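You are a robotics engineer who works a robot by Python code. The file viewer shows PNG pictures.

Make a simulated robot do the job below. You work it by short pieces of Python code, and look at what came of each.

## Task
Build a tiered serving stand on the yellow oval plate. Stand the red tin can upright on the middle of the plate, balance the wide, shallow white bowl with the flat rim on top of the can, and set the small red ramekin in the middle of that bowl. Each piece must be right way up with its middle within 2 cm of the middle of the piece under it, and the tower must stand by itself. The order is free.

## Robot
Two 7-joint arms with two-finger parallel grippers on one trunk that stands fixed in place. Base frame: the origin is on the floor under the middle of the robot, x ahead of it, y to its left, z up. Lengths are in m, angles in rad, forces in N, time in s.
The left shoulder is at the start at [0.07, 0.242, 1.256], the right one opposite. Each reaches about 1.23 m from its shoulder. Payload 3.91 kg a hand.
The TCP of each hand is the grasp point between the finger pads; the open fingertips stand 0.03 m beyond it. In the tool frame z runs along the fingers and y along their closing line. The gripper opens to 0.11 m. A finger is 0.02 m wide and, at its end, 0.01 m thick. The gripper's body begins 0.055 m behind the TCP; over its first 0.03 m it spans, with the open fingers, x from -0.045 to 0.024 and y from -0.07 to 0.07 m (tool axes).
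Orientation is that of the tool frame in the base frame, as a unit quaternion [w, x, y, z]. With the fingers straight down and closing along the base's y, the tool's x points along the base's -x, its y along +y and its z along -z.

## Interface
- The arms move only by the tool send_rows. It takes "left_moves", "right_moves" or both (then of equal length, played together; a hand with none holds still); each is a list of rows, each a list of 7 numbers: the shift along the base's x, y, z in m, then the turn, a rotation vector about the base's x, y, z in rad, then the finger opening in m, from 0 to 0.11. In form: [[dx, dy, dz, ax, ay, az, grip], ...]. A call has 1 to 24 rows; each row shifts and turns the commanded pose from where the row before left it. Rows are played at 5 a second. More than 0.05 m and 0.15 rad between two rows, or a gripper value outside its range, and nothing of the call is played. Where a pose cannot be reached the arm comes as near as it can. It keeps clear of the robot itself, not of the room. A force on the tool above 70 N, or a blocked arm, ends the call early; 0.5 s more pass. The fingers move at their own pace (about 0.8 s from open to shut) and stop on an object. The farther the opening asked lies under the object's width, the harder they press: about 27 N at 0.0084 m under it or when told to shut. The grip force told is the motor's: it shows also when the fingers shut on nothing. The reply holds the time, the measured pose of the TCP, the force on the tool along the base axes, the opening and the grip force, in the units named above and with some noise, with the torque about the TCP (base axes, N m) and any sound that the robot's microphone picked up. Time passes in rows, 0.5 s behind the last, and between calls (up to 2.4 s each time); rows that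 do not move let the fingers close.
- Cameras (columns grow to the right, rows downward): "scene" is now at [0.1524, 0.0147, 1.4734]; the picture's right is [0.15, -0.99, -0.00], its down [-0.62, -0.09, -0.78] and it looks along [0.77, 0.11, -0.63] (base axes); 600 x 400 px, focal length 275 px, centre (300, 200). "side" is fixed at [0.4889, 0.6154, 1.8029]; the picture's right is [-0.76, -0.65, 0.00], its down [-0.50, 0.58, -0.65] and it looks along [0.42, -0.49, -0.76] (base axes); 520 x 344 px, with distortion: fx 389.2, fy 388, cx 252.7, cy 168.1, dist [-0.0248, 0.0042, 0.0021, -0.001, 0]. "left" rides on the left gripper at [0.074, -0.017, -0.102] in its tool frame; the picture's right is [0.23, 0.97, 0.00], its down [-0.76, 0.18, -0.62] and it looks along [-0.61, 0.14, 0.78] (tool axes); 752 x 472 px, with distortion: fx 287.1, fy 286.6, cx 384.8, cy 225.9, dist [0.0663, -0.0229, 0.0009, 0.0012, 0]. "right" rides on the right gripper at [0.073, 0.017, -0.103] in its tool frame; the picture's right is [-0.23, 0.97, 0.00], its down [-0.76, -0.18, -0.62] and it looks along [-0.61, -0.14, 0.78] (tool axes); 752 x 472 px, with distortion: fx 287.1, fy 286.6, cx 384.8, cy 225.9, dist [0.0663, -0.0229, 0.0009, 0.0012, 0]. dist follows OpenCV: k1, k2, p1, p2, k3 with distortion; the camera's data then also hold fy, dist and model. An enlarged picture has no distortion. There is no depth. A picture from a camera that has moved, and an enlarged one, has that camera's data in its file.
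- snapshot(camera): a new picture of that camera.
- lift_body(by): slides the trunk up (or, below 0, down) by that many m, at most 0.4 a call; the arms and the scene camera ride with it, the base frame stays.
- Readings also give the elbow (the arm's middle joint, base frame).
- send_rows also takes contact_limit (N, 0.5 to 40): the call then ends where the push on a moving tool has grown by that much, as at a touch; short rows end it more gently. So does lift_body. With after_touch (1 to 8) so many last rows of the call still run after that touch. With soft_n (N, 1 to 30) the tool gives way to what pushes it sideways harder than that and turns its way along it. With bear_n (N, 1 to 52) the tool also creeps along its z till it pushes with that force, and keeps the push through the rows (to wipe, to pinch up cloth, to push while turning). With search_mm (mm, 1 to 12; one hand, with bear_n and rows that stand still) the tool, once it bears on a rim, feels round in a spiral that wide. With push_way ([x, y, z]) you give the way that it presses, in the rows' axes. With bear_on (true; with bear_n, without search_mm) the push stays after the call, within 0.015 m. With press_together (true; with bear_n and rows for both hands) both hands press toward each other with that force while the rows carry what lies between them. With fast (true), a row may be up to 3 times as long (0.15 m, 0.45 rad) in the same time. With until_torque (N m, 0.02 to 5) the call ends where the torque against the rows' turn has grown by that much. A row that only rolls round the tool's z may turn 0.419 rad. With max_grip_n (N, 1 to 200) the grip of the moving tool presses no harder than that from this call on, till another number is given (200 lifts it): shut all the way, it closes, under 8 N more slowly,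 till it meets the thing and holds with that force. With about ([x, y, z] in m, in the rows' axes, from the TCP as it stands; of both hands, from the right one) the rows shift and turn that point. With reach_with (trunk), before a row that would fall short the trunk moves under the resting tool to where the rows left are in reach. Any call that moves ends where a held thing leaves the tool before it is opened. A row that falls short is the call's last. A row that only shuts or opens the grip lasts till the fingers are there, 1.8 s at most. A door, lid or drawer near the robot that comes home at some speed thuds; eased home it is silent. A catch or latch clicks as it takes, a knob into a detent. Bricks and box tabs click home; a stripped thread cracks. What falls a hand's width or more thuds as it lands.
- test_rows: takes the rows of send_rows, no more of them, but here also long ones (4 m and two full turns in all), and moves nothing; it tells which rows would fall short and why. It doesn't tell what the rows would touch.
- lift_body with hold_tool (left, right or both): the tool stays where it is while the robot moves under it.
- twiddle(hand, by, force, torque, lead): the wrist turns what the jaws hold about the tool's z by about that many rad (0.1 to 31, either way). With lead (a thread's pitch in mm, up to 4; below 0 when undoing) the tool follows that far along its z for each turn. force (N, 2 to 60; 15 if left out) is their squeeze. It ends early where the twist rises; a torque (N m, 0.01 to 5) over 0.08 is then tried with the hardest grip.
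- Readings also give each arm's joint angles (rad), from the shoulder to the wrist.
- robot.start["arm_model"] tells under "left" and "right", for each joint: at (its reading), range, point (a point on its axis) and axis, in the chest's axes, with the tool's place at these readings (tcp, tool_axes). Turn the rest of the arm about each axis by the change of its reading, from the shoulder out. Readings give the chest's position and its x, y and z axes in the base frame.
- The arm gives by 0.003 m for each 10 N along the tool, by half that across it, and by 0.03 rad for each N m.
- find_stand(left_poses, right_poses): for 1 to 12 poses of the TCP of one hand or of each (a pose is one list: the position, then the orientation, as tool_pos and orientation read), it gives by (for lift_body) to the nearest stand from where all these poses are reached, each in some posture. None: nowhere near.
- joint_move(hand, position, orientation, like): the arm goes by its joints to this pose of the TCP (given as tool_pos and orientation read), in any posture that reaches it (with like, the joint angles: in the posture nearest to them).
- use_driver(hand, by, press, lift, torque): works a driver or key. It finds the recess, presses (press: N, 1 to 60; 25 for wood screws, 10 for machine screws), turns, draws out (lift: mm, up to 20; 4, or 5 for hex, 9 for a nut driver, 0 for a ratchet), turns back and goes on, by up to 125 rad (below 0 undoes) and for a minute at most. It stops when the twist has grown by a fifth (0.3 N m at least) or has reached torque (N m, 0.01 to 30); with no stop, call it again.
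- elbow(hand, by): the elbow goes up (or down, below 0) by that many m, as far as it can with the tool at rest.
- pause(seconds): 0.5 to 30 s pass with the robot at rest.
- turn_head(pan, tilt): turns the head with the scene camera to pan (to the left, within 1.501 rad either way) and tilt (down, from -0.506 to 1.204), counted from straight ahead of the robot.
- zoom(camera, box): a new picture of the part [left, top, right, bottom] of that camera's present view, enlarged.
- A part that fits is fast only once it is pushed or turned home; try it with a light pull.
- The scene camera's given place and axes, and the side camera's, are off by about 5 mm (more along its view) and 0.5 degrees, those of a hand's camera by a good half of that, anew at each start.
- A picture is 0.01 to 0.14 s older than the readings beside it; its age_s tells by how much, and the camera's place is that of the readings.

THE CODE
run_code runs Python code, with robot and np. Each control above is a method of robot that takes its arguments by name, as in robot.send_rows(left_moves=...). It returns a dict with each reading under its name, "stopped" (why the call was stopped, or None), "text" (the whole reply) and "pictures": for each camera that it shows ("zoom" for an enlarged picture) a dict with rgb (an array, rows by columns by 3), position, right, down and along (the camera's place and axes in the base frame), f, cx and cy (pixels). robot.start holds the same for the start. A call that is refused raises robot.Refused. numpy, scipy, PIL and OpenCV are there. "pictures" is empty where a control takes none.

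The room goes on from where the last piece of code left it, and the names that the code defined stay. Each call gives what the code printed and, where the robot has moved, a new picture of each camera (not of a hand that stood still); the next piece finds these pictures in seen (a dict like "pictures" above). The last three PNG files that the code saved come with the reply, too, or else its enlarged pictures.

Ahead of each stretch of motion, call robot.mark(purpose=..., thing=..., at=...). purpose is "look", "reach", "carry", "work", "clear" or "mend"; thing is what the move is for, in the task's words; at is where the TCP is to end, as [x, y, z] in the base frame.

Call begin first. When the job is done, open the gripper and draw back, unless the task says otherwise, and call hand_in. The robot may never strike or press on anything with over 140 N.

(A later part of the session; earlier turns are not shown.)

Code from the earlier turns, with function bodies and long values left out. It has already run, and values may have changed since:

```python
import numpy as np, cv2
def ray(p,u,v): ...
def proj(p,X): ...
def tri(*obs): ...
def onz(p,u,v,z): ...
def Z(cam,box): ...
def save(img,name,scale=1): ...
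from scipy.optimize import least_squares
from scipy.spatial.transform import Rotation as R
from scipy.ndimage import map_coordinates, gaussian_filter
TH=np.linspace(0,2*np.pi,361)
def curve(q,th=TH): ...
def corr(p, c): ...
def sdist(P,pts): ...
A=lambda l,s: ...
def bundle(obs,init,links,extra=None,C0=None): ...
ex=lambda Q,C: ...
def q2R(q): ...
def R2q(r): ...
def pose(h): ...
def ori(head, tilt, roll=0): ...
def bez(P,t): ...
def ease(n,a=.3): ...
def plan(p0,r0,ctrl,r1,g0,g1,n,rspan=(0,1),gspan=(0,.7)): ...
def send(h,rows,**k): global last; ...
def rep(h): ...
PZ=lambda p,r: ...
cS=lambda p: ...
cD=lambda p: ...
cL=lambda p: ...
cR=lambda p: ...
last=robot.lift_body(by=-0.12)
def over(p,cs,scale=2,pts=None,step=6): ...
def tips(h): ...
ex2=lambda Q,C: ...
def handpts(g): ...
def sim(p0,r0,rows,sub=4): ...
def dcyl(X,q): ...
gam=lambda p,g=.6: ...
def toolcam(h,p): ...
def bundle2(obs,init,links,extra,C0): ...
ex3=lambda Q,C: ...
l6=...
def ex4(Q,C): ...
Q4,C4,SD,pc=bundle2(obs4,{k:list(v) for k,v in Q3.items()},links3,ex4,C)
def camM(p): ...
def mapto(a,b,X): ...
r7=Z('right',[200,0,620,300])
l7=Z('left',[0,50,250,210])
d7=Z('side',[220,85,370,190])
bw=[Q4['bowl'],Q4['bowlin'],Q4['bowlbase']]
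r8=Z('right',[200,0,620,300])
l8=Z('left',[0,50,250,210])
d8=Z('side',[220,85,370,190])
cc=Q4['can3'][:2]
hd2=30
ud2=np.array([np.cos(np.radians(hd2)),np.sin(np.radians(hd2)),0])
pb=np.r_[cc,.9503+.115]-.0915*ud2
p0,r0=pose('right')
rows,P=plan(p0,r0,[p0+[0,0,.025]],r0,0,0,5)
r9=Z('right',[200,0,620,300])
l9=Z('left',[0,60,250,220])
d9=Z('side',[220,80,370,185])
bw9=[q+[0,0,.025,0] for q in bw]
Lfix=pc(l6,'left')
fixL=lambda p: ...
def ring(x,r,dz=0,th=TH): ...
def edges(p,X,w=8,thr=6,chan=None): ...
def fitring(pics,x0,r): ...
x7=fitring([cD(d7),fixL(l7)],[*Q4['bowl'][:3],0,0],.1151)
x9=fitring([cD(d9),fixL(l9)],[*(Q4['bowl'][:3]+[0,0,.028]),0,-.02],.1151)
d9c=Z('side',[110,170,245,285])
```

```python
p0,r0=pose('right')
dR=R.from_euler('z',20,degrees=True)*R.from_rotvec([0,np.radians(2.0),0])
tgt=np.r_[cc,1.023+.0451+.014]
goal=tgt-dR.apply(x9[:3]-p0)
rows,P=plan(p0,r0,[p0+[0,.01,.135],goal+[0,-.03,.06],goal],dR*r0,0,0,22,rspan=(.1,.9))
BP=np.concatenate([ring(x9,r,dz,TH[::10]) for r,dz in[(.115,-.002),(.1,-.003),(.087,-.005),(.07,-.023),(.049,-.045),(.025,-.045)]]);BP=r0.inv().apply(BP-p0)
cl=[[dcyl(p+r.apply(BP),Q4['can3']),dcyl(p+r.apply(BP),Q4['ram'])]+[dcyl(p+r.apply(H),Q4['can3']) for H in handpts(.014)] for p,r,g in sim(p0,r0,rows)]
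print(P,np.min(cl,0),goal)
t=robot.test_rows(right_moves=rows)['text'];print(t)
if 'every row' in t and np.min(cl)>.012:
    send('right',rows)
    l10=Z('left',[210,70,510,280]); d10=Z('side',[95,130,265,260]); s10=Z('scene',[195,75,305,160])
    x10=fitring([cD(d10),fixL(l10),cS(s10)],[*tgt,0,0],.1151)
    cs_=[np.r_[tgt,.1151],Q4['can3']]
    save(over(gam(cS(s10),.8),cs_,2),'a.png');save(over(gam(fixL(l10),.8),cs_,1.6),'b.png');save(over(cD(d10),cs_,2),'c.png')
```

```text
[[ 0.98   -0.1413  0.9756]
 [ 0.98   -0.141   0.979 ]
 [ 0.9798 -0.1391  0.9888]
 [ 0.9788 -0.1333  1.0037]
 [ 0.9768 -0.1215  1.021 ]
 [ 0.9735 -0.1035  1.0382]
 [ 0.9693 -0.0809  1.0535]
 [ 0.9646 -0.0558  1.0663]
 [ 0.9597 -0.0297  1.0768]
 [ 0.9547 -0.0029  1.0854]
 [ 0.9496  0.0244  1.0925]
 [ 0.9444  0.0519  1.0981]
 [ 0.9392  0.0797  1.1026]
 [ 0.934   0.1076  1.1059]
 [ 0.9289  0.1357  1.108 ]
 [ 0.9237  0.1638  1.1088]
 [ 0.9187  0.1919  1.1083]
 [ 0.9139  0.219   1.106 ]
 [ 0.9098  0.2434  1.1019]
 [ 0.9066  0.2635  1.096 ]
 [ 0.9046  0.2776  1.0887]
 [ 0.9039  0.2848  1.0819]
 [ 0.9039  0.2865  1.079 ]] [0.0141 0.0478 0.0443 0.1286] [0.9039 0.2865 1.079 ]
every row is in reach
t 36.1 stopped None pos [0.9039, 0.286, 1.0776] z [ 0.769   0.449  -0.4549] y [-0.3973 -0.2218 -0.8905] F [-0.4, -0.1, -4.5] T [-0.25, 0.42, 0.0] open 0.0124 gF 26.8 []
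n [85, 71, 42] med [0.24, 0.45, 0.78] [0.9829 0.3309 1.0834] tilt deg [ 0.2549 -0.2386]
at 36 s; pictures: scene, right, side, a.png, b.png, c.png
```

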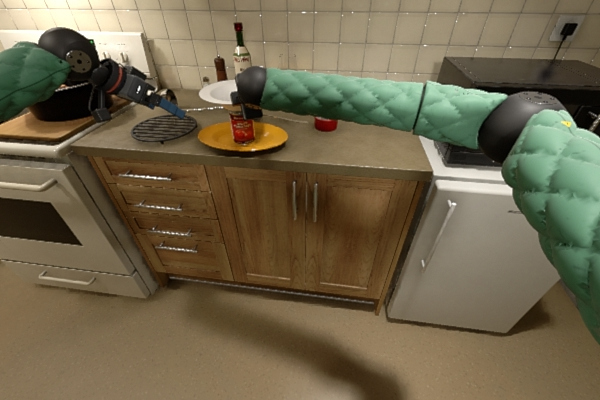

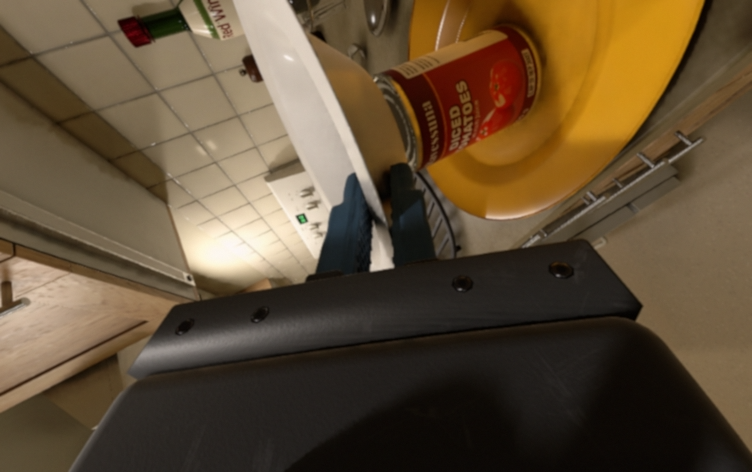

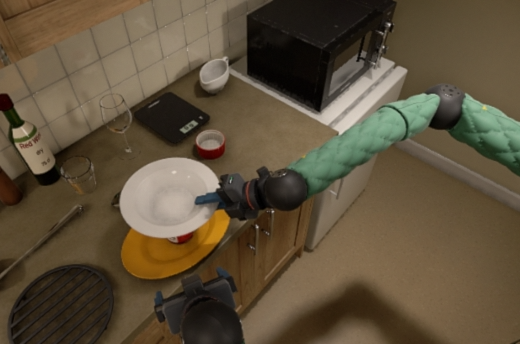

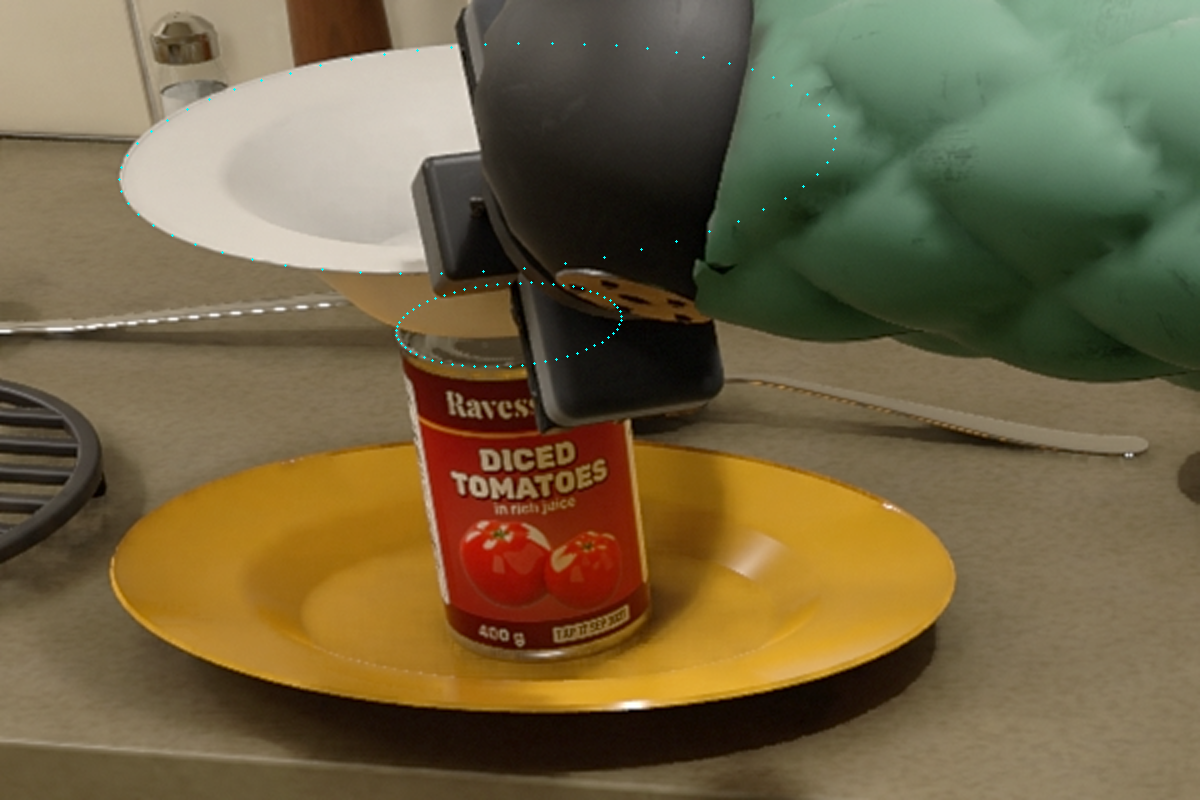

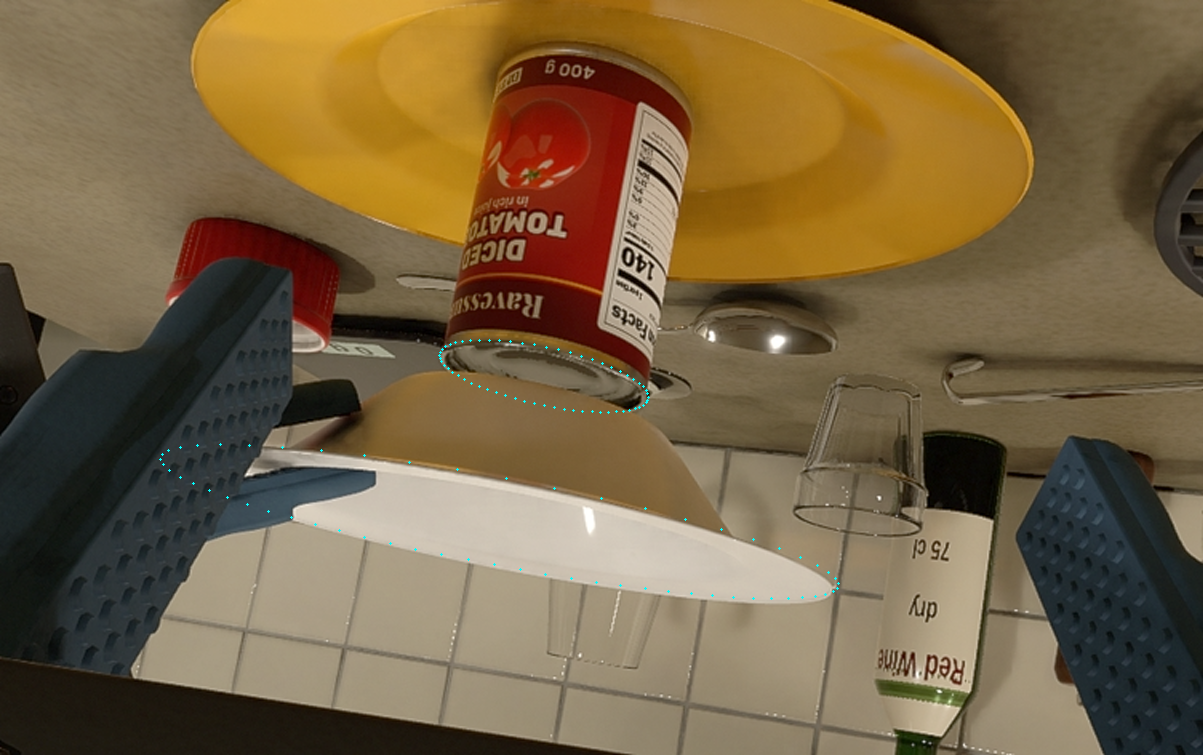

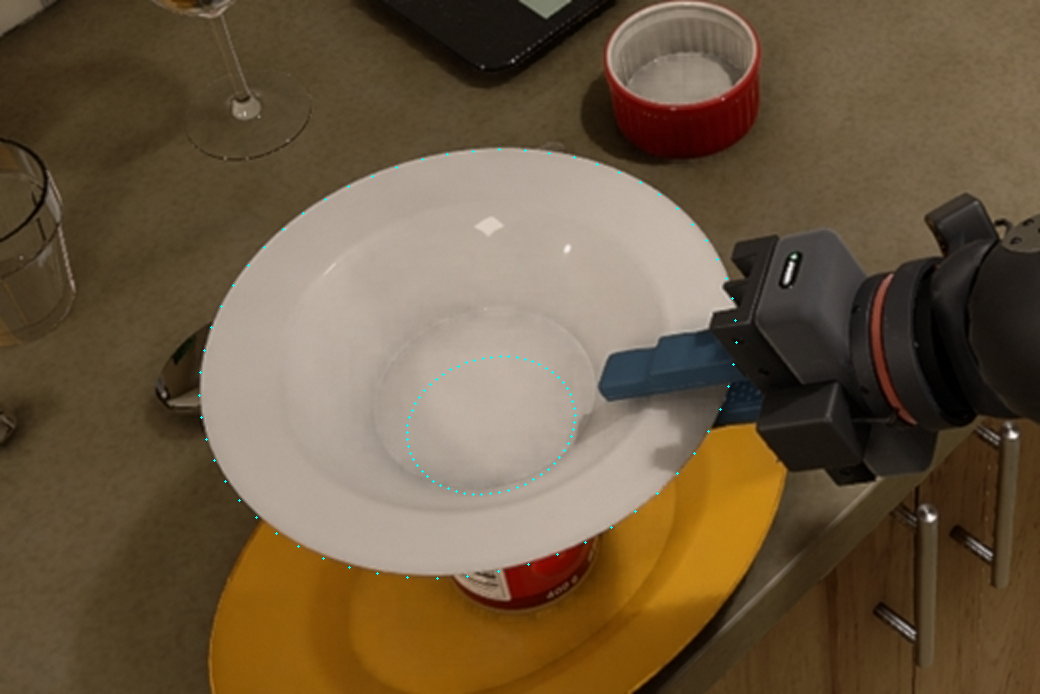

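```python
w=np.radians([-.4,.5,0])
rows=[[.0003,.0005,-.004,*(w/2),0.]]*2+[[0,0,-.003,0,0,0,0.]]+[[0,0,-.0012,0,0,0,0.]]*8
send('right',rows,contact_limit=4.5)
l11=Z('left',[210,70,510,280]); d11=Z('side',[95,130,265,260]); r11=Z('right',[230,0,620,290])
x11=fitring([cD(d11),fixL(l11)],[*cc,1.068,0,0],.1151)
cs_=[np.r_[cc,1.068,.1151],Q4['can3']]
save(over(gam(cR(r11),.8),[],1.6),'a.png');save(over(gam(fixL(l11),.8),cs_,1.6),'b.png')
```

```text
t 38.1 stopped stopped in row 8 (right hand): the force on the tool changed by as much as was asked; the commanded pose now lies on the row's line, as far along as the tool got pos [0.9032, 0.2865, 1.0657] z [ 0.7673  0.4453 -0.4614] y [-0.4035 -0.2238 -0.8872] F [0.9, 0.3, -3.7] T [-0.24, 0.17, 0.0] open 0.0124 gF 26.5 []
n [84, 68] med [0.24, 0.25] [0.9825 0.3315 1.0701] tilt deg [ 0.2062 -0.1377]
at 38 s; pictures: scene, right, side, a.png, b.png
```

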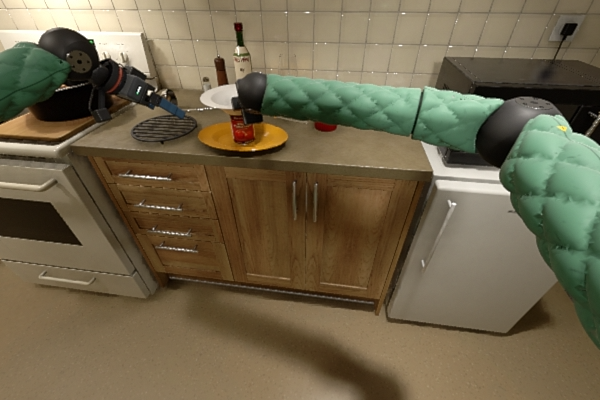

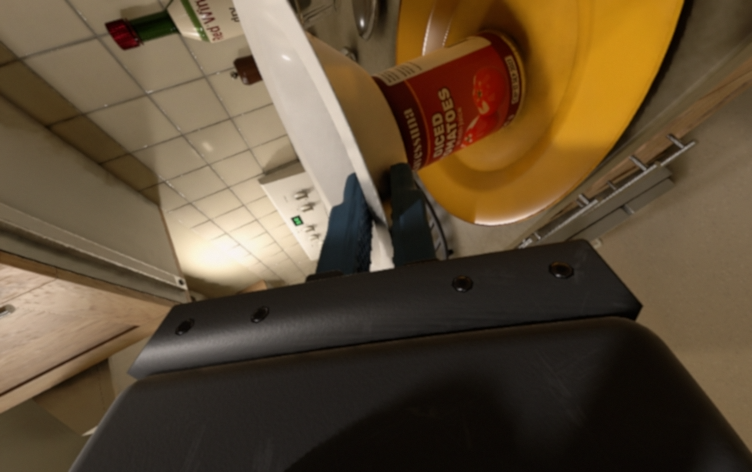

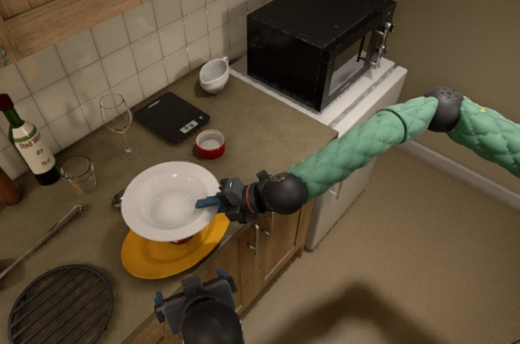

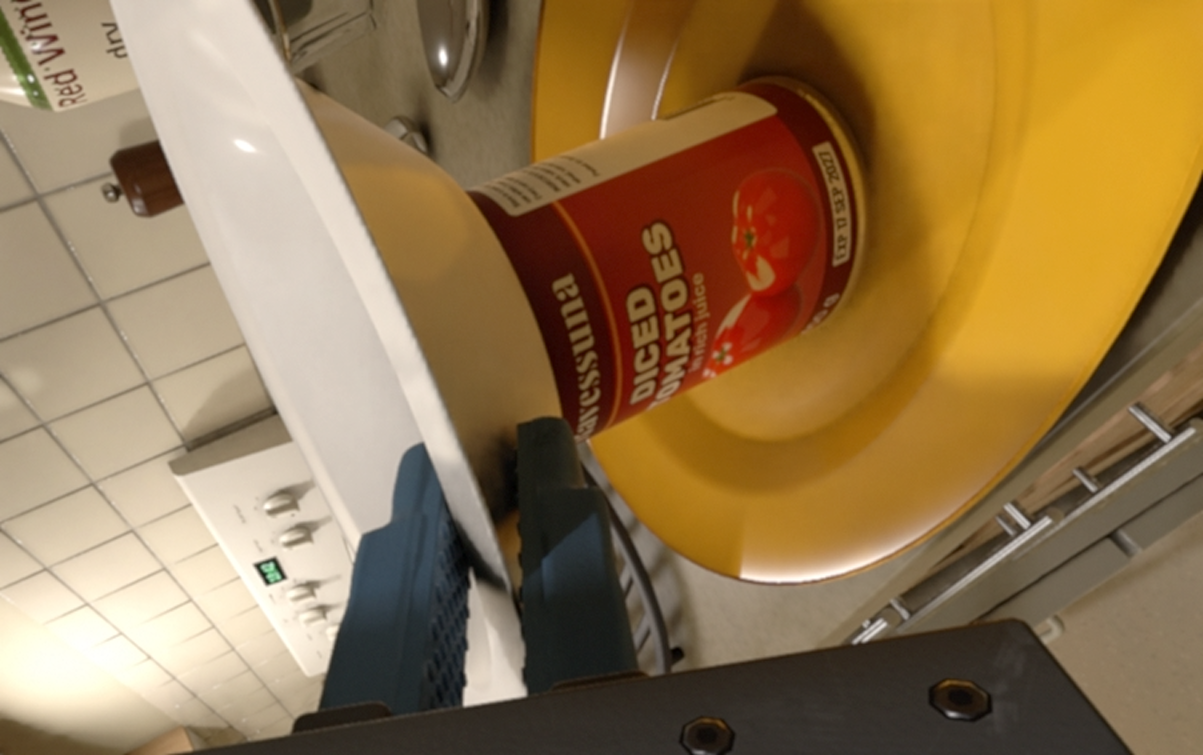

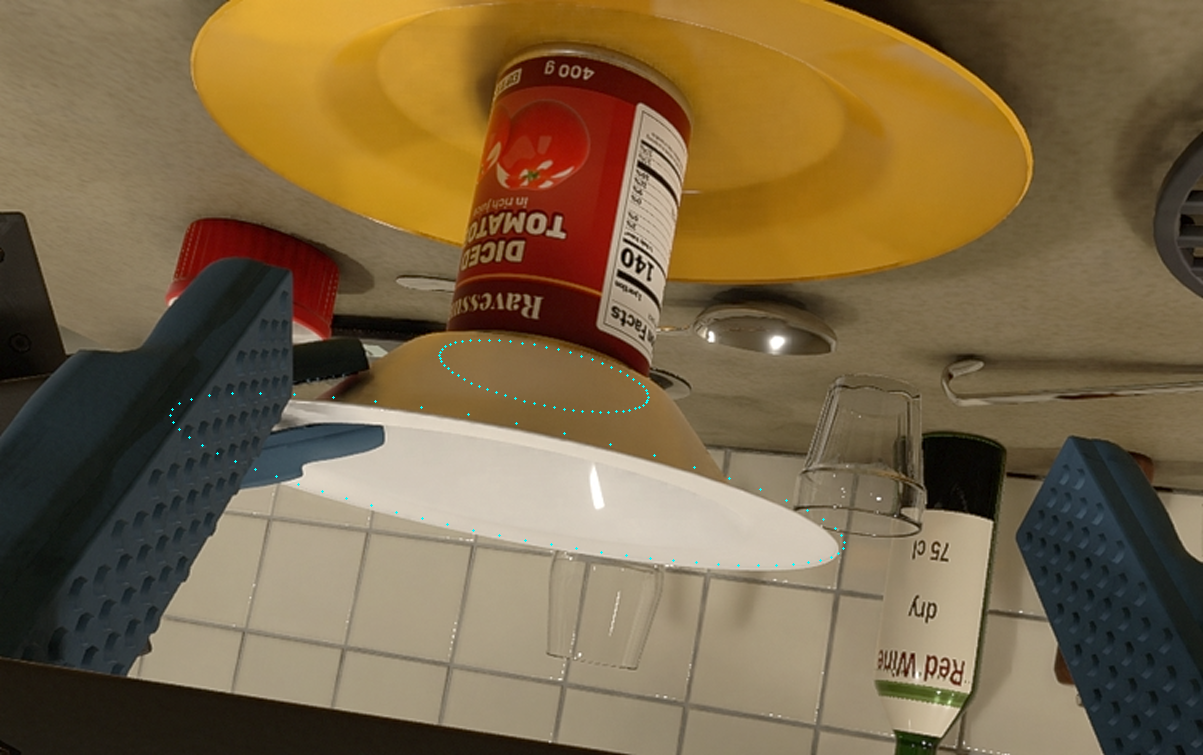

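```python
p0,r0=pose('right');z0=r0.as_matrix()[:,2]
out=p0-.085*z0+np.array([.5,-.866,0])*.02
robot.mark(purpose='clear',thing='white bowl',at=out.tolist())
send('right',[[0,0,-.0007,0,0,0,.022],[0,0,0,0,0,0,.038]])
l12=Z('left',[210,70,510,280]); d12=Z('side',[95,130,265,260])
x12=fitring([cD(d12),fixL(l12)],[*cc,1.069,0,0],.1151)
ok=np.degrees(abs(x12[3:])).max()<1 and np.linalg.norm(x12[:2]-cc)<.006 and last['right_opening']>.033
print(ok)
if ok:
    p0,r0=pose('right')
    rows,P=plan(p0,r0,[p0-.05*z0,p0-.075*z0,out],r0,.038,.06,6,gspan=(.3,1))
    send('right',rows)
    l12=Z('left',[210,70,510,280]); d12=Z('side',[95,115,265,260]); s12=Z('scene',[285,95,385,161.7])
    x12=fitring([cD(d12),fixL(l12)],[*cc,1.069,0,0],.1151)
cs_=[np.r_[x12[:3],.1151],Q4['can3'],Q4['ram'],Q4['plate']]
save(over(gam(fixL(l12),.8),cs_,1.6),'b.png');save(over(cD(d12),cs_,2),'c.png')
```

```text
t 39.1 stopped None pos [0.9037, 0.2864, 1.0656] z [ 0.7661  0.4443 -0.4643] y [-0.4044 -0.2282 -0.8857] F [0.3, 0.2, 0.2] T [0.01, 0.02, -0.02] open 0.0382 gF 0.1 []
n [84, 64] med [0.24, 0.25] [0.9827 0.3314 1.0697] tilt deg [ 0.1031 -0.0581]
True
t 40.9 stopped None pos [0.8485, 0.2312, 1.1028] z [ 0.7666  0.4435 -0.4644] y [-0.4036 -0.2297 -0.8856] F [0.4, 0.6, -0.3] T [-0.02, 0.03, 0.01] open 0.0601 gF 0.1 []
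n [89, 69] med [0.22, 0.23] [0.9826 0.3314 1.0699] tilt deg [ 0.1343 -0.07  ]
at 41 s; pictures: scene, right, side, b.png, c.png
```

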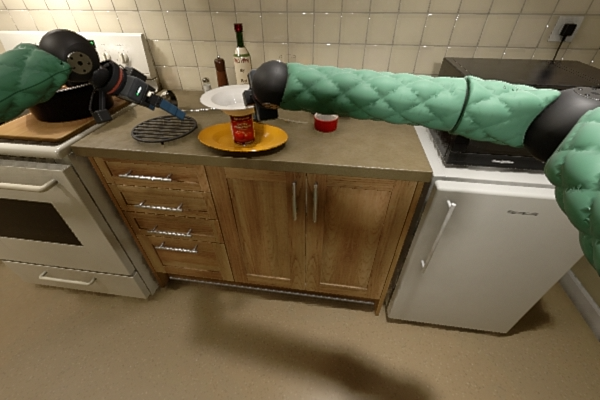

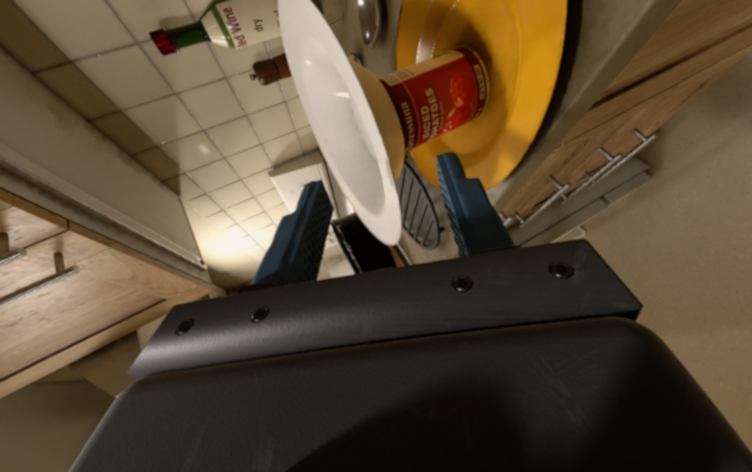

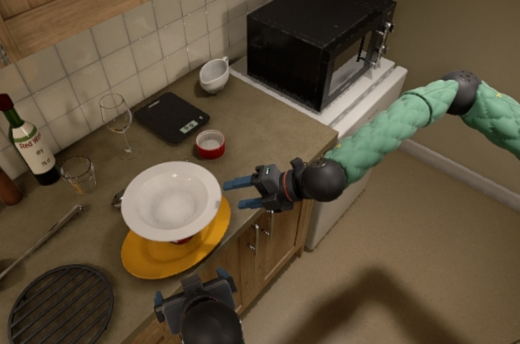

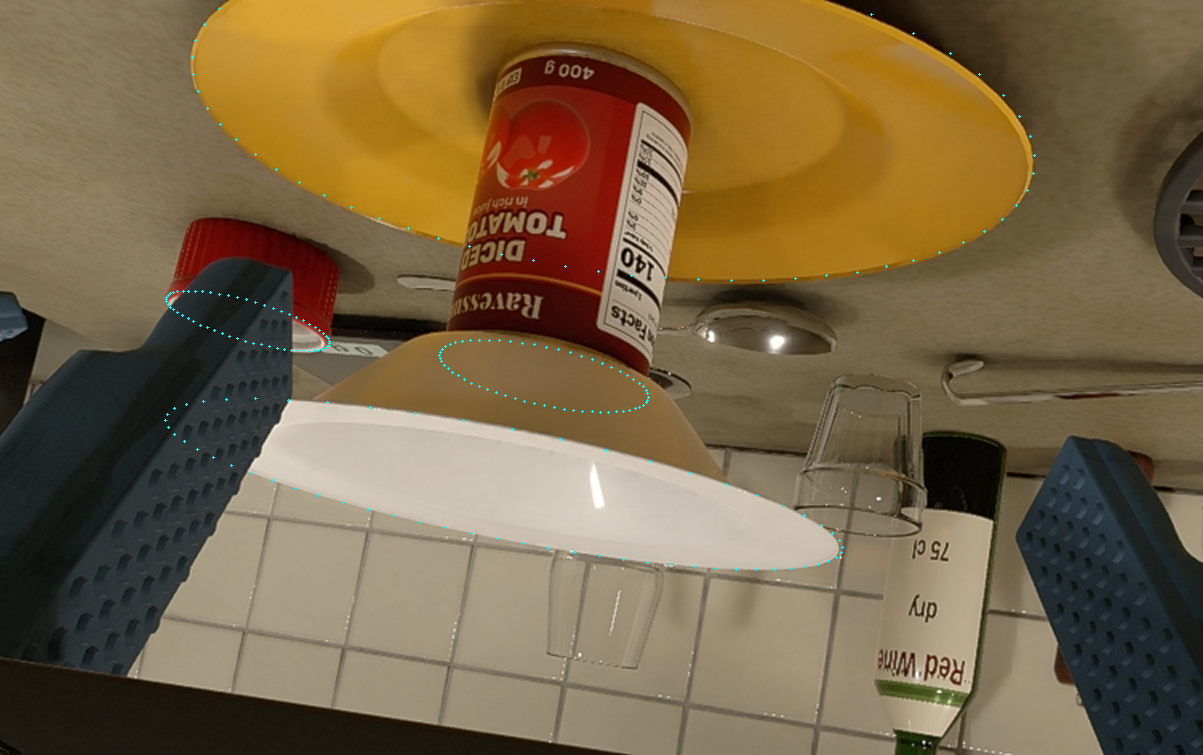

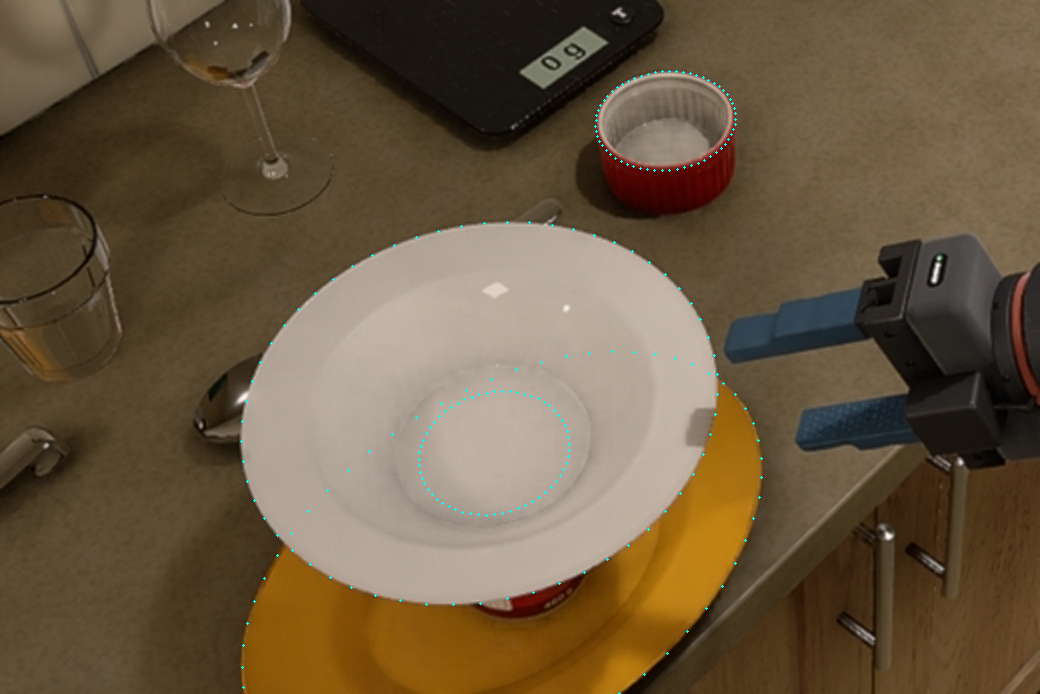

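```python
rr=ori(15,42);zr=rr.as_matrix()[:,2]
gr=np.r_[Q4['ram'][:2],.948]-.017*zr;prer=gr-.07*zr
p0,r0=pose('right')
rows,P=plan(p0,r0,[p0+[.04,-.15,0],prer-.09*zr,prer],rr,.06,.11,18,rspan=(0,1),gspan=(.2,.8))
tower=np.r_[x12[:3],.1155]
cl=[[dcyl(p+r.apply(H),tower) for H in handpts(g)]+[dcyl(p+r.apply(H),Q4['ram']) for H in handpts(g)] for p,r,g in sim(p0,r0,rows)]
print(P,np.min(cl,0),gr)
t=robot.test_rows(right_moves=rows+[list(gr-prer)+[0,0,0,.11]])['text'];print(t)
if 'every row' in t and np.min(cl)>.012:
    robot.mark(purpose='reach',thing='red ramekin',at=gr.tolist())
    send('right',rows);print(prer,last['right_joint angles'],last['right_elbow'])
    r13=Z('right',[180,20,580,280]); d13=Z('side',[170,100,290,185]); s13=Z('scene',[285,85,385,151.7])
    rm=[Q4['ram'],Q4['ramb']]
    save(over(gam(cR(r13),.8),rm,1.6,tips('right')),'a.png');save(over(gam(cS(s13),.8),rm,2,tips('right')),'b.png');save(over(cD(d13),rm,2,tips('right')),'c.png')
```

```text
[[0.8485 0.2312 1.1028]
 [0.8494 0.2278 1.1028]
 [0.8524 0.2178 1.1027]
 [0.8578 0.2024 1.1025]
 [0.8659 0.1831 1.1018]
 [0.8769 0.1621 1.1006]
 [0.8902 0.1415 1.0987]
 [0.9054 0.1224 1.096 ]
 [0.9222 0.1048 1.0925]
 [0.9405 0.0891 1.088 ]
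 [0.9601 0.0753 1.0824]
 [0.9806 0.0637 1.0755]
 [1.0018 0.0545 1.0671]
 [1.0231 0.0477 1.057 ]
 [1.0434 0.0439 1.0453]
 [1.0605 0.0428 1.0333]
 [1.0729 0.0436 1.0226]
 [1.0801 0.0449 1.0153]
 [1.0824 0.0455 1.0127]] [0.0386 0.1071 0.0398 0.1077] [1.1277 0.0576 0.9606]
every row is in reach
t 44.8 stopped None pos [1.0821, 0.0466, 1.0129] z [ 0.6445  0.1716 -0.7451] y [-0.2586  0.966  -0.0012] F [-0.9, -0.3, 0.6] T [-0.03, 0.01, -0.03] open 0.1088 gF 0.1 []
[1.0824 0.0455 1.0127] [1.384, 0.227, -1.155, 1.15, 0.834, -1.201, 0.606] [0.5974, -0.3308, 1.0501]
at 45 s; pictures: scene, right, side, a.png, b.png, c.png
```

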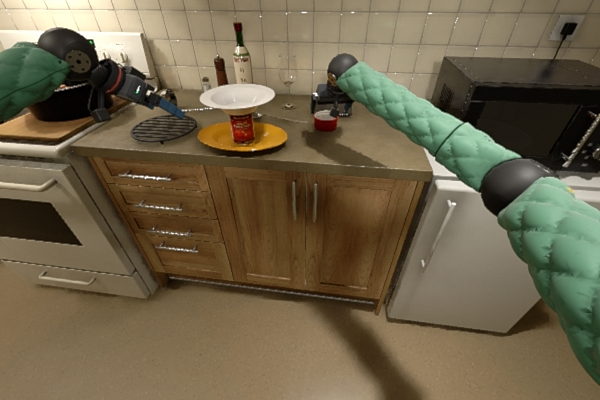

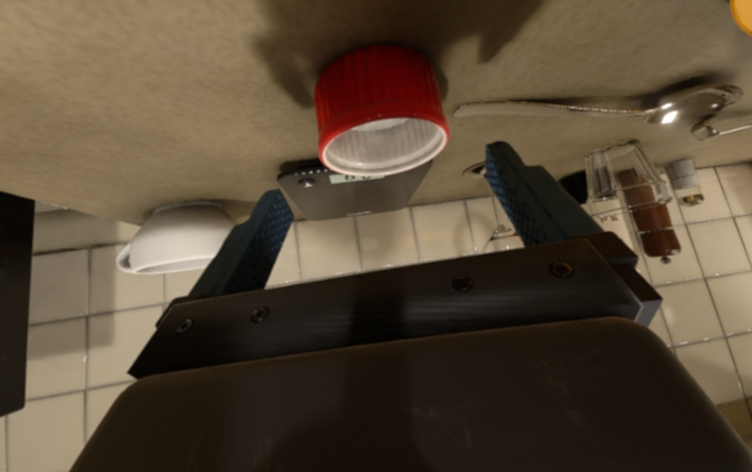

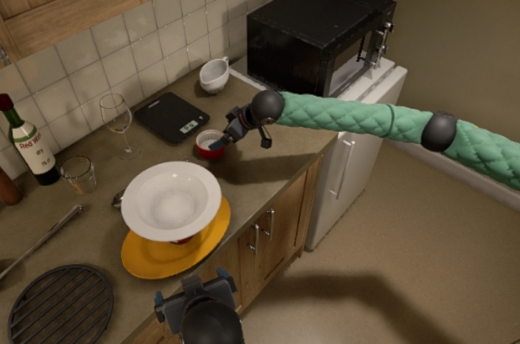

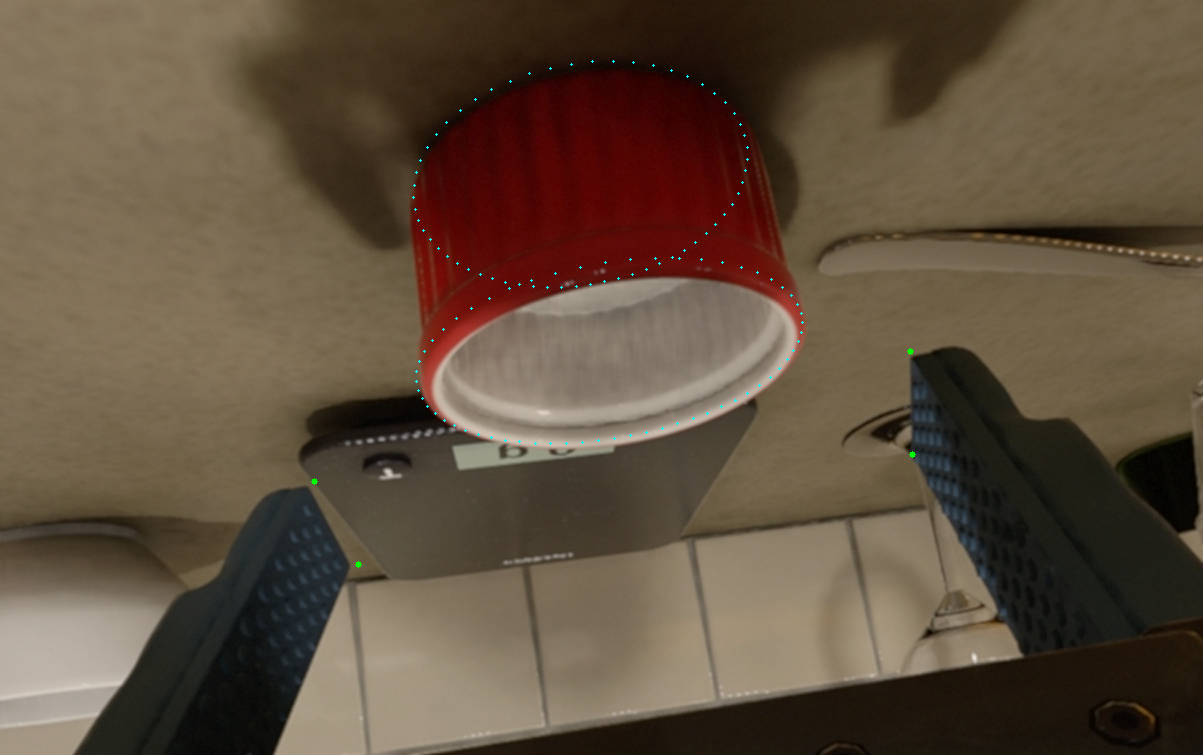

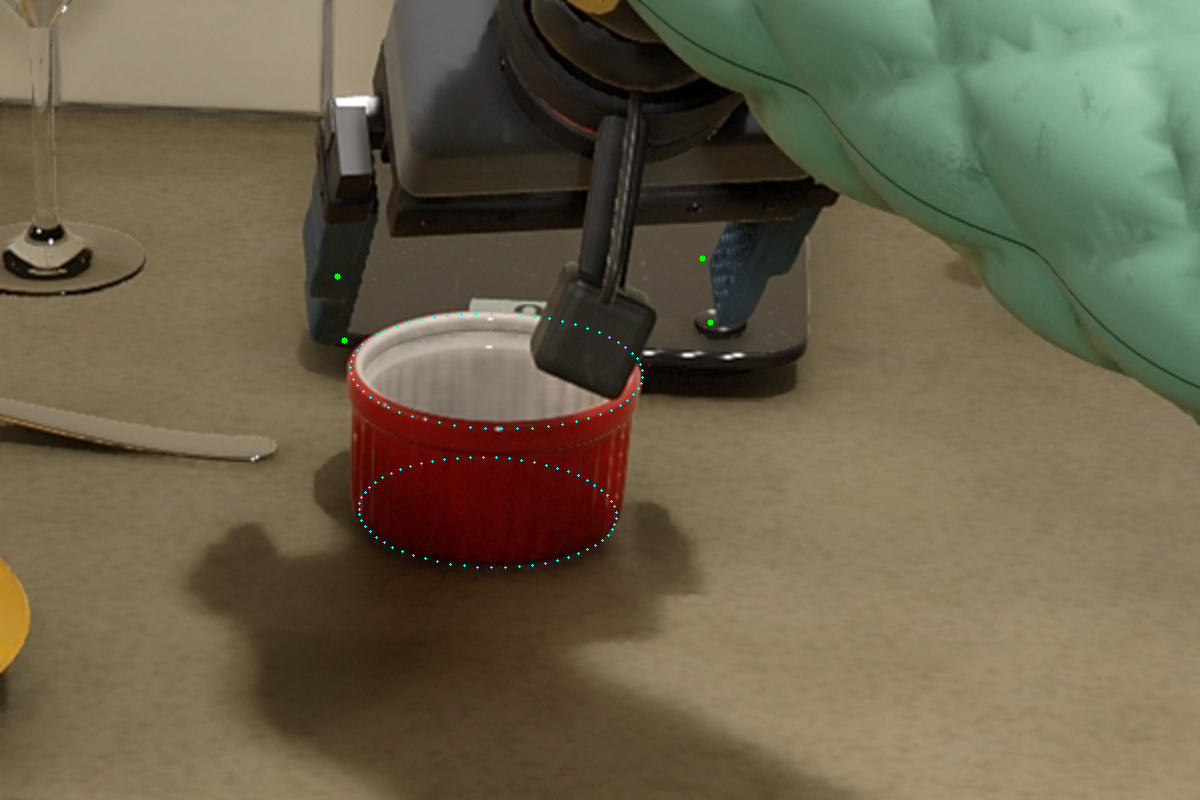

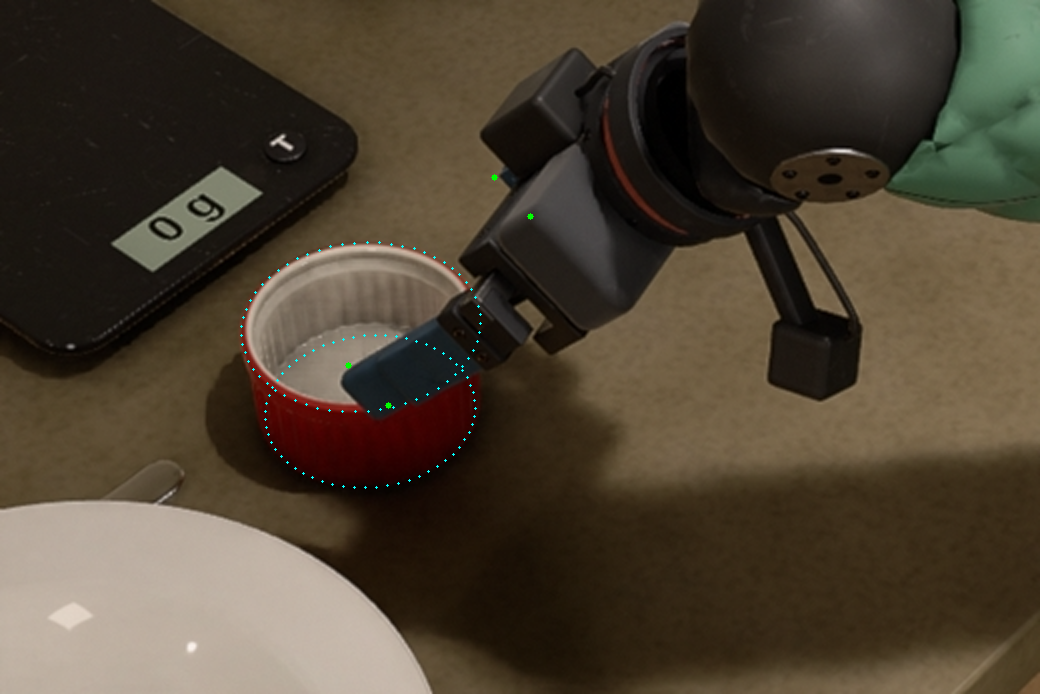

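```python
p0,r0=pose('right')
rows,P=plan(p0,r0,[gr],r0,.11,.11,6)
send('right',rows)
d14=Z('side',[170,100,290,185])
def redmask(p):
    a=p['rgb'].astype(float);return (a[...,0]>45)&(a[...,0]>2.5*a[...,1])
m0,m1=redmask(d13),redmask(d14);same=(m1&cv2.dilate(m0.astype(np.uint8),np.ones((5,5),np.uint8)).astype(bool)).sum()/max(m1.sum(),1);print(same,m0.sum(),m1.sum())
if same>.85 and np.linalg.norm(pose('right')[0]-gr)<.005:
    send('right',[[0,0,0,0,0,0,.078]])
r14=Z('right',[180,20,580,280]); d14=Z('side',[170,100,290,185]); s14=Z('scene',[285,85,385,151.7])
save(over(gam(cR(r14),.8),rm,1.6,tips('right')),'a.png');save(over(gam(cS(s14),.8),rm,2,tips('right')),'b.png');save(over(cD(d14),rm,2,tips('right')),'c.png')
```

```text
t 46.5 stopped None pos [1.1278, 0.0572, 0.9618] z [ 0.6457  0.1724 -0.7439] y [-0.2603  0.9655 -0.0021] F [-0.2, -0.8, -0.3] T [0.05, -0.03, -0.01] open 0.1088 gF 0.0 []
0.9933586337760911 3293 1054
t 47.2 stopped None pos [1.1274, 0.0572, 0.9619] z [ 0.6461  0.1726 -0.7434] y [-0.2605  0.9655 -0.0022] F [-0.3, 0.3, 0.3] T [-0.01, -0.02, -0.05] open 0.0876 gF 26.7 ['left_mean force: [0.13, 0.11, 0.19]', 'right_mean force: [-0.15, 0.11, 0.15]']
at 47 s; pictures: scene, right, side, a.png, b.png, c.png
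```

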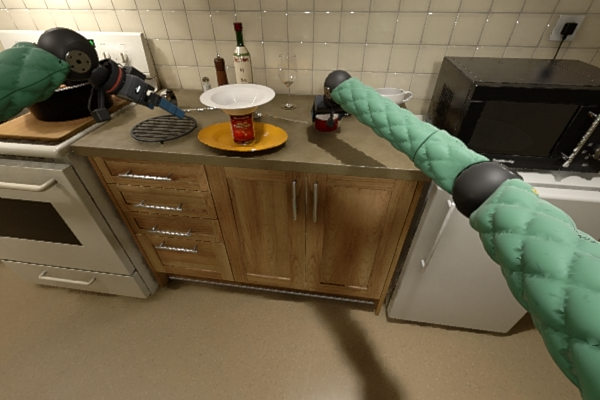

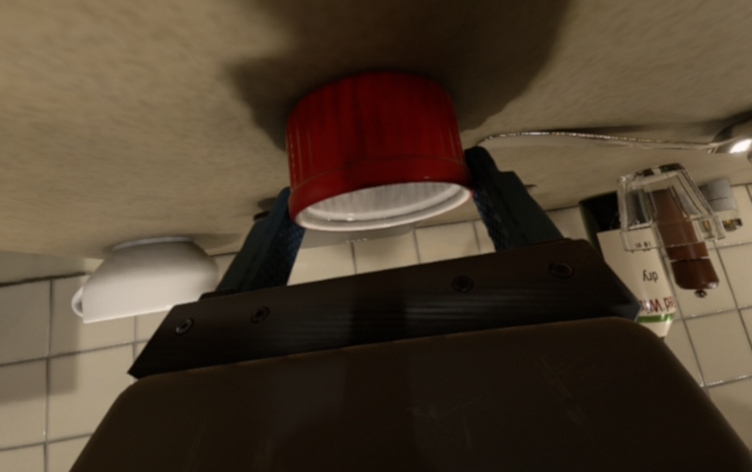

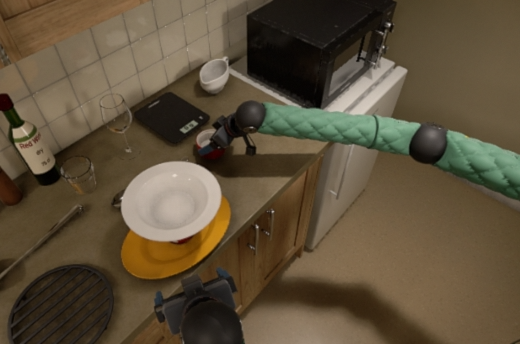

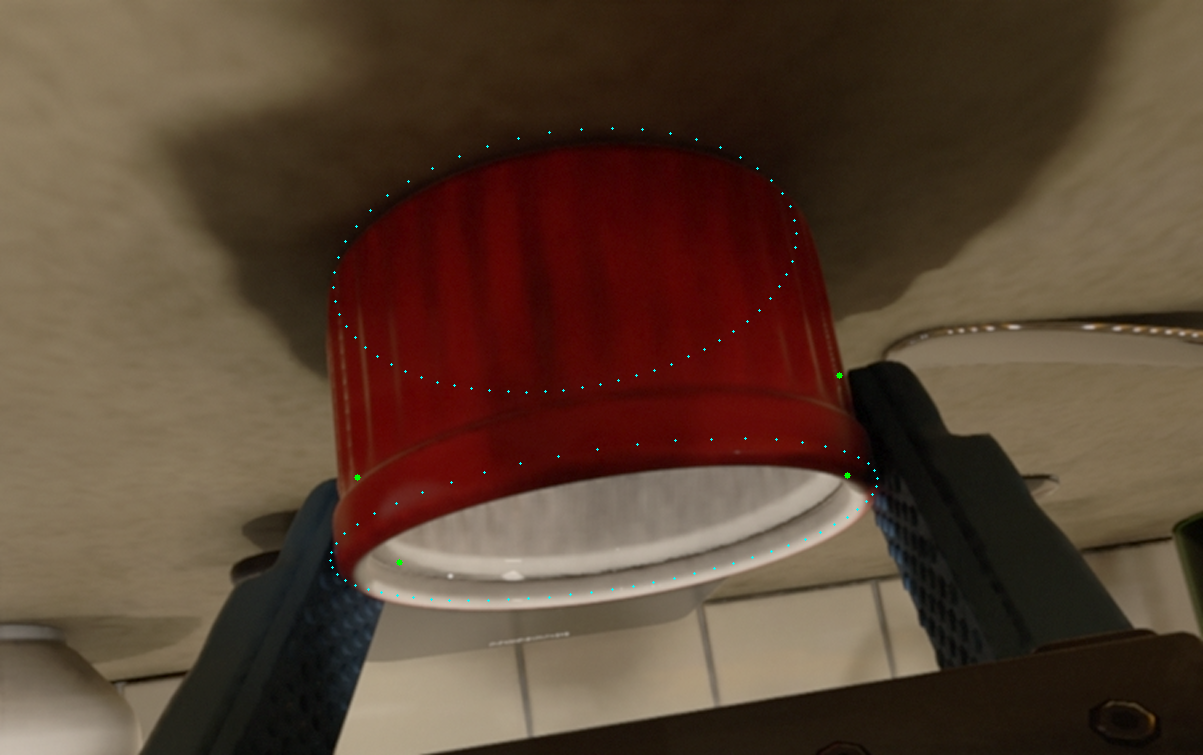

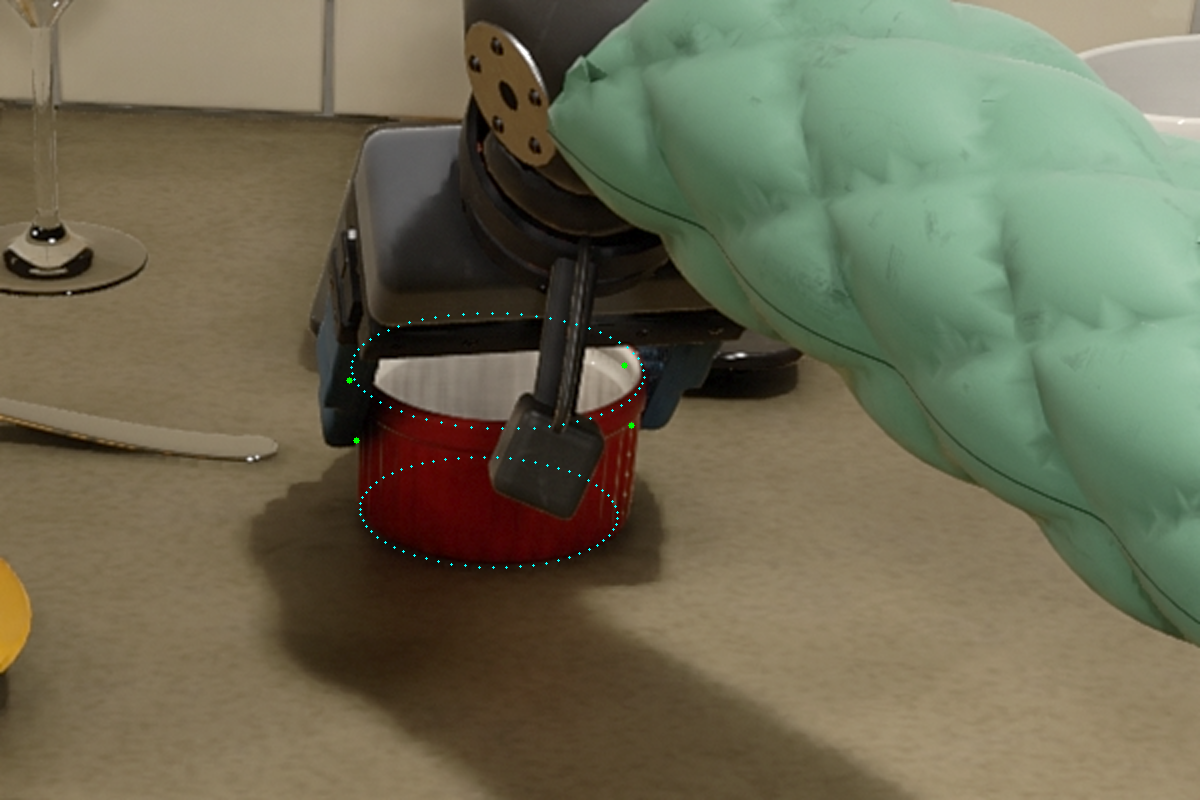

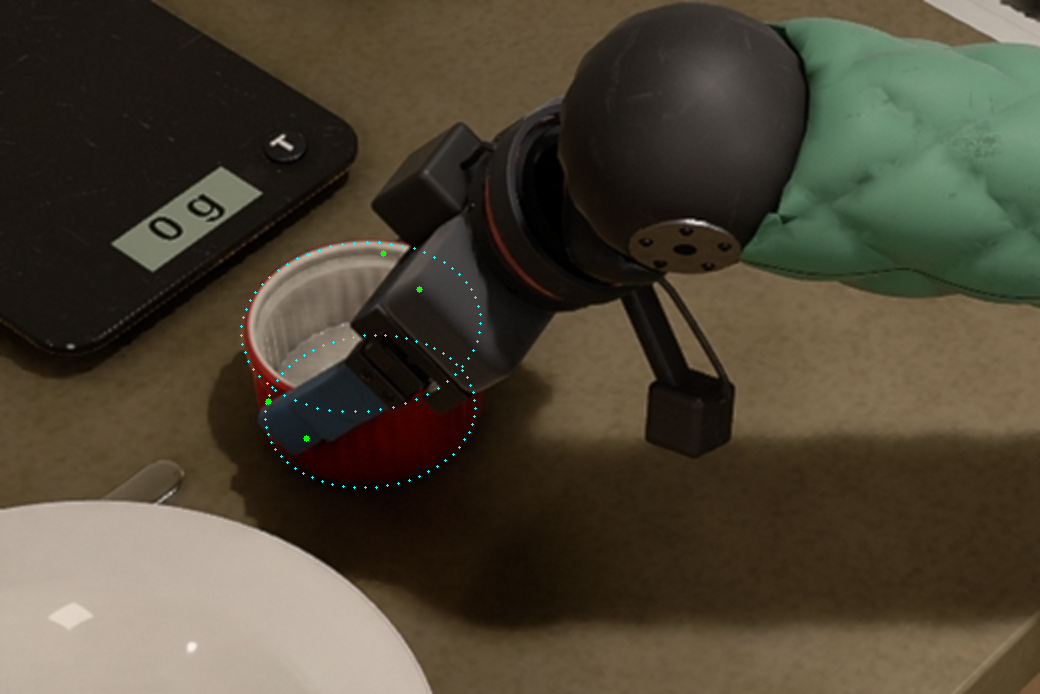

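```python
p0,r0=pose('right');rc0=np.array([1.1388,.0596,.9538]);dR=R.from_euler('z',15,degrees=True)
rt=np.r_[x12[:2],.9538+.1226]
pr=rt-dR.apply(rc0-p0);hov=pr+[0,0,.018]
rows,P=plan(p0,r0,[p0+[-.01,0,.20],hov+[.02,-.035,.13],hov+[0,0,.08],hov],dR*r0,.078,.078,20,rspan=(.1,.85))
RP=np.concatenate([curve([*rc0[:2],z,r],TH[::10]) for z,r in[(.9538,.045),(.9085,.042)]]);RP=r0.inv().apply(RP-p0)
CAM=np.array([[x,y,z] for x in(.06,.08,.105) for y in(0,.035) for z in(-.09,-.11,-.135)])
prof=np.concatenate([np.linspace(a,b,30) for a,b in[((0,-.0388),(.049,-.0388)),((.049,-.0388),(.084,-.003)),((.084,-.003),(.1155,0)),((.087,-.005),(.049,-.045)),((.038,-.045),(.038,-.155))]])
def dbowl(X):
    u=np.c_[np.linalg.norm(X[:,:2]-x12[:2],axis=1),X[:,2]-x12[2]];return np.linalg.norm(u[:,None]-prof[None],axis=2).min()
cl=np.array([[dbowl(p+r.apply(H)) for H in (RP,CAM,*handpts(.09))] for p,r,g in sim(p0,r0,rows)])
print(np.c_[P[1:],cl[3::4]],cl.min(0),pr)
print('at rest',[dbowl(pr+(dR*r0).apply(H)) for H in (CAM,*handpts(.104))])
t=robot.test_rows(right_moves=rows)['text'];print(t)
if 'every row' in t and cl.min()>.014:
    robot.mark(purpose='carry',thing='red ramekin',at=pr.tolist())
    send('right',rows)
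    r15=Z('right',[180,0,580,260]); d15=Z('side',[110,150,235,245]); l15=Z('left',[230,130,470,290]); s15=Z('scene',[190,60,290,126.7])
    rm=[np.r_[rt+[0,0,.018],.045],np.r_[rt+[0,0,.018-.0453],.041],np.r_[x12[:3],.1151],np.r_[x12[:3]-[0,0,.0388],.049]]
    save(over(gam(cR(r15),.8),rm,1.6),'a.png');save(over(gam(fixL(l15),.8),rm,1.6),'b.png');save(over(cD(d15),rm,2),'c.png')
```

```text
[[1.1272 0.0572 0.9659 0.1896 0.1659 0.1417 0.1252]
 [1.1263 0.0577 0.9775 0.1823 0.1627 0.1367 0.1241]
 [1.1244 0.0598 0.9958 0.1704 0.1571 0.1292 0.1219]
 [1.1206 0.0648 1.0191 0.1546 0.1489 0.12   0.1164]
 [1.1146 0.0738 1.045  0.1361 0.1397 0.1096 0.1072]
 [1.1064 0.0869 1.071  0.1167 0.1314 0.0969 0.0972]
 [1.0967 0.1031 1.0948 0.0988 0.1254 0.0813 0.0915]
 [1.0858 0.122  1.116  0.0785 0.12   0.0677 0.0913]
 [1.0738 0.1429 1.1346 0.055  0.1156 0.0543 0.0967]
 [1.061  0.1655 1.1505 0.0387 0.1131 0.0535 0.1063]
 [1.0476 0.1895 1.1635 0.0402 0.1129 0.0646 0.1184]
 [1.0336 0.2146 1.1734 0.0501 0.114  0.0772 0.1283]
 [1.0192 0.2407 1.1795 0.0562 0.1149 0.0851 0.1344]
 [1.0046 0.2673 1.1805 0.0575 0.1134 0.0818 0.1355]
 [0.9905 0.293  1.1739 0.0537 0.1064 0.0769 0.129 ]
 [0.9796 0.3128 1.1575 0.0458 0.0914 0.0634 0.1134]
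 [0.9742 0.3225 1.1363 0.0382 0.0719 0.0478 0.093 ]
 [0.9725 0.3256 1.1181 0.028  0.0565 0.0362 0.0749]
 [0.9722 0.3261 1.1065 0.0203 0.0478 0.0276 0.0633]
 [0.9722 0.3262 1.1025 0.0176 0.0452 0.0248 0.0593]] [0.0176 0.0452 0.0248 0.0593] [0.9722 0.3262 1.0845]
at rest [np.float64(0.032138703033817786), np.float64(0.0072739668358759585), np.float64(0.04140602166567021)]
every row is in reach
t 51.6 stopped None pos [0.9734, 0.3251, 1.1013] z [ 0.5817  0.3337 -0.7418] y [-0.4958  0.8684  0.0019] F [0.4, 0.7, -1.5] T [-0.02, 0.02, 0.01] open 0.0876 gF 26.4 []
at 52 s; pictures: scene, right, side, a.png, b.png, c.png
```

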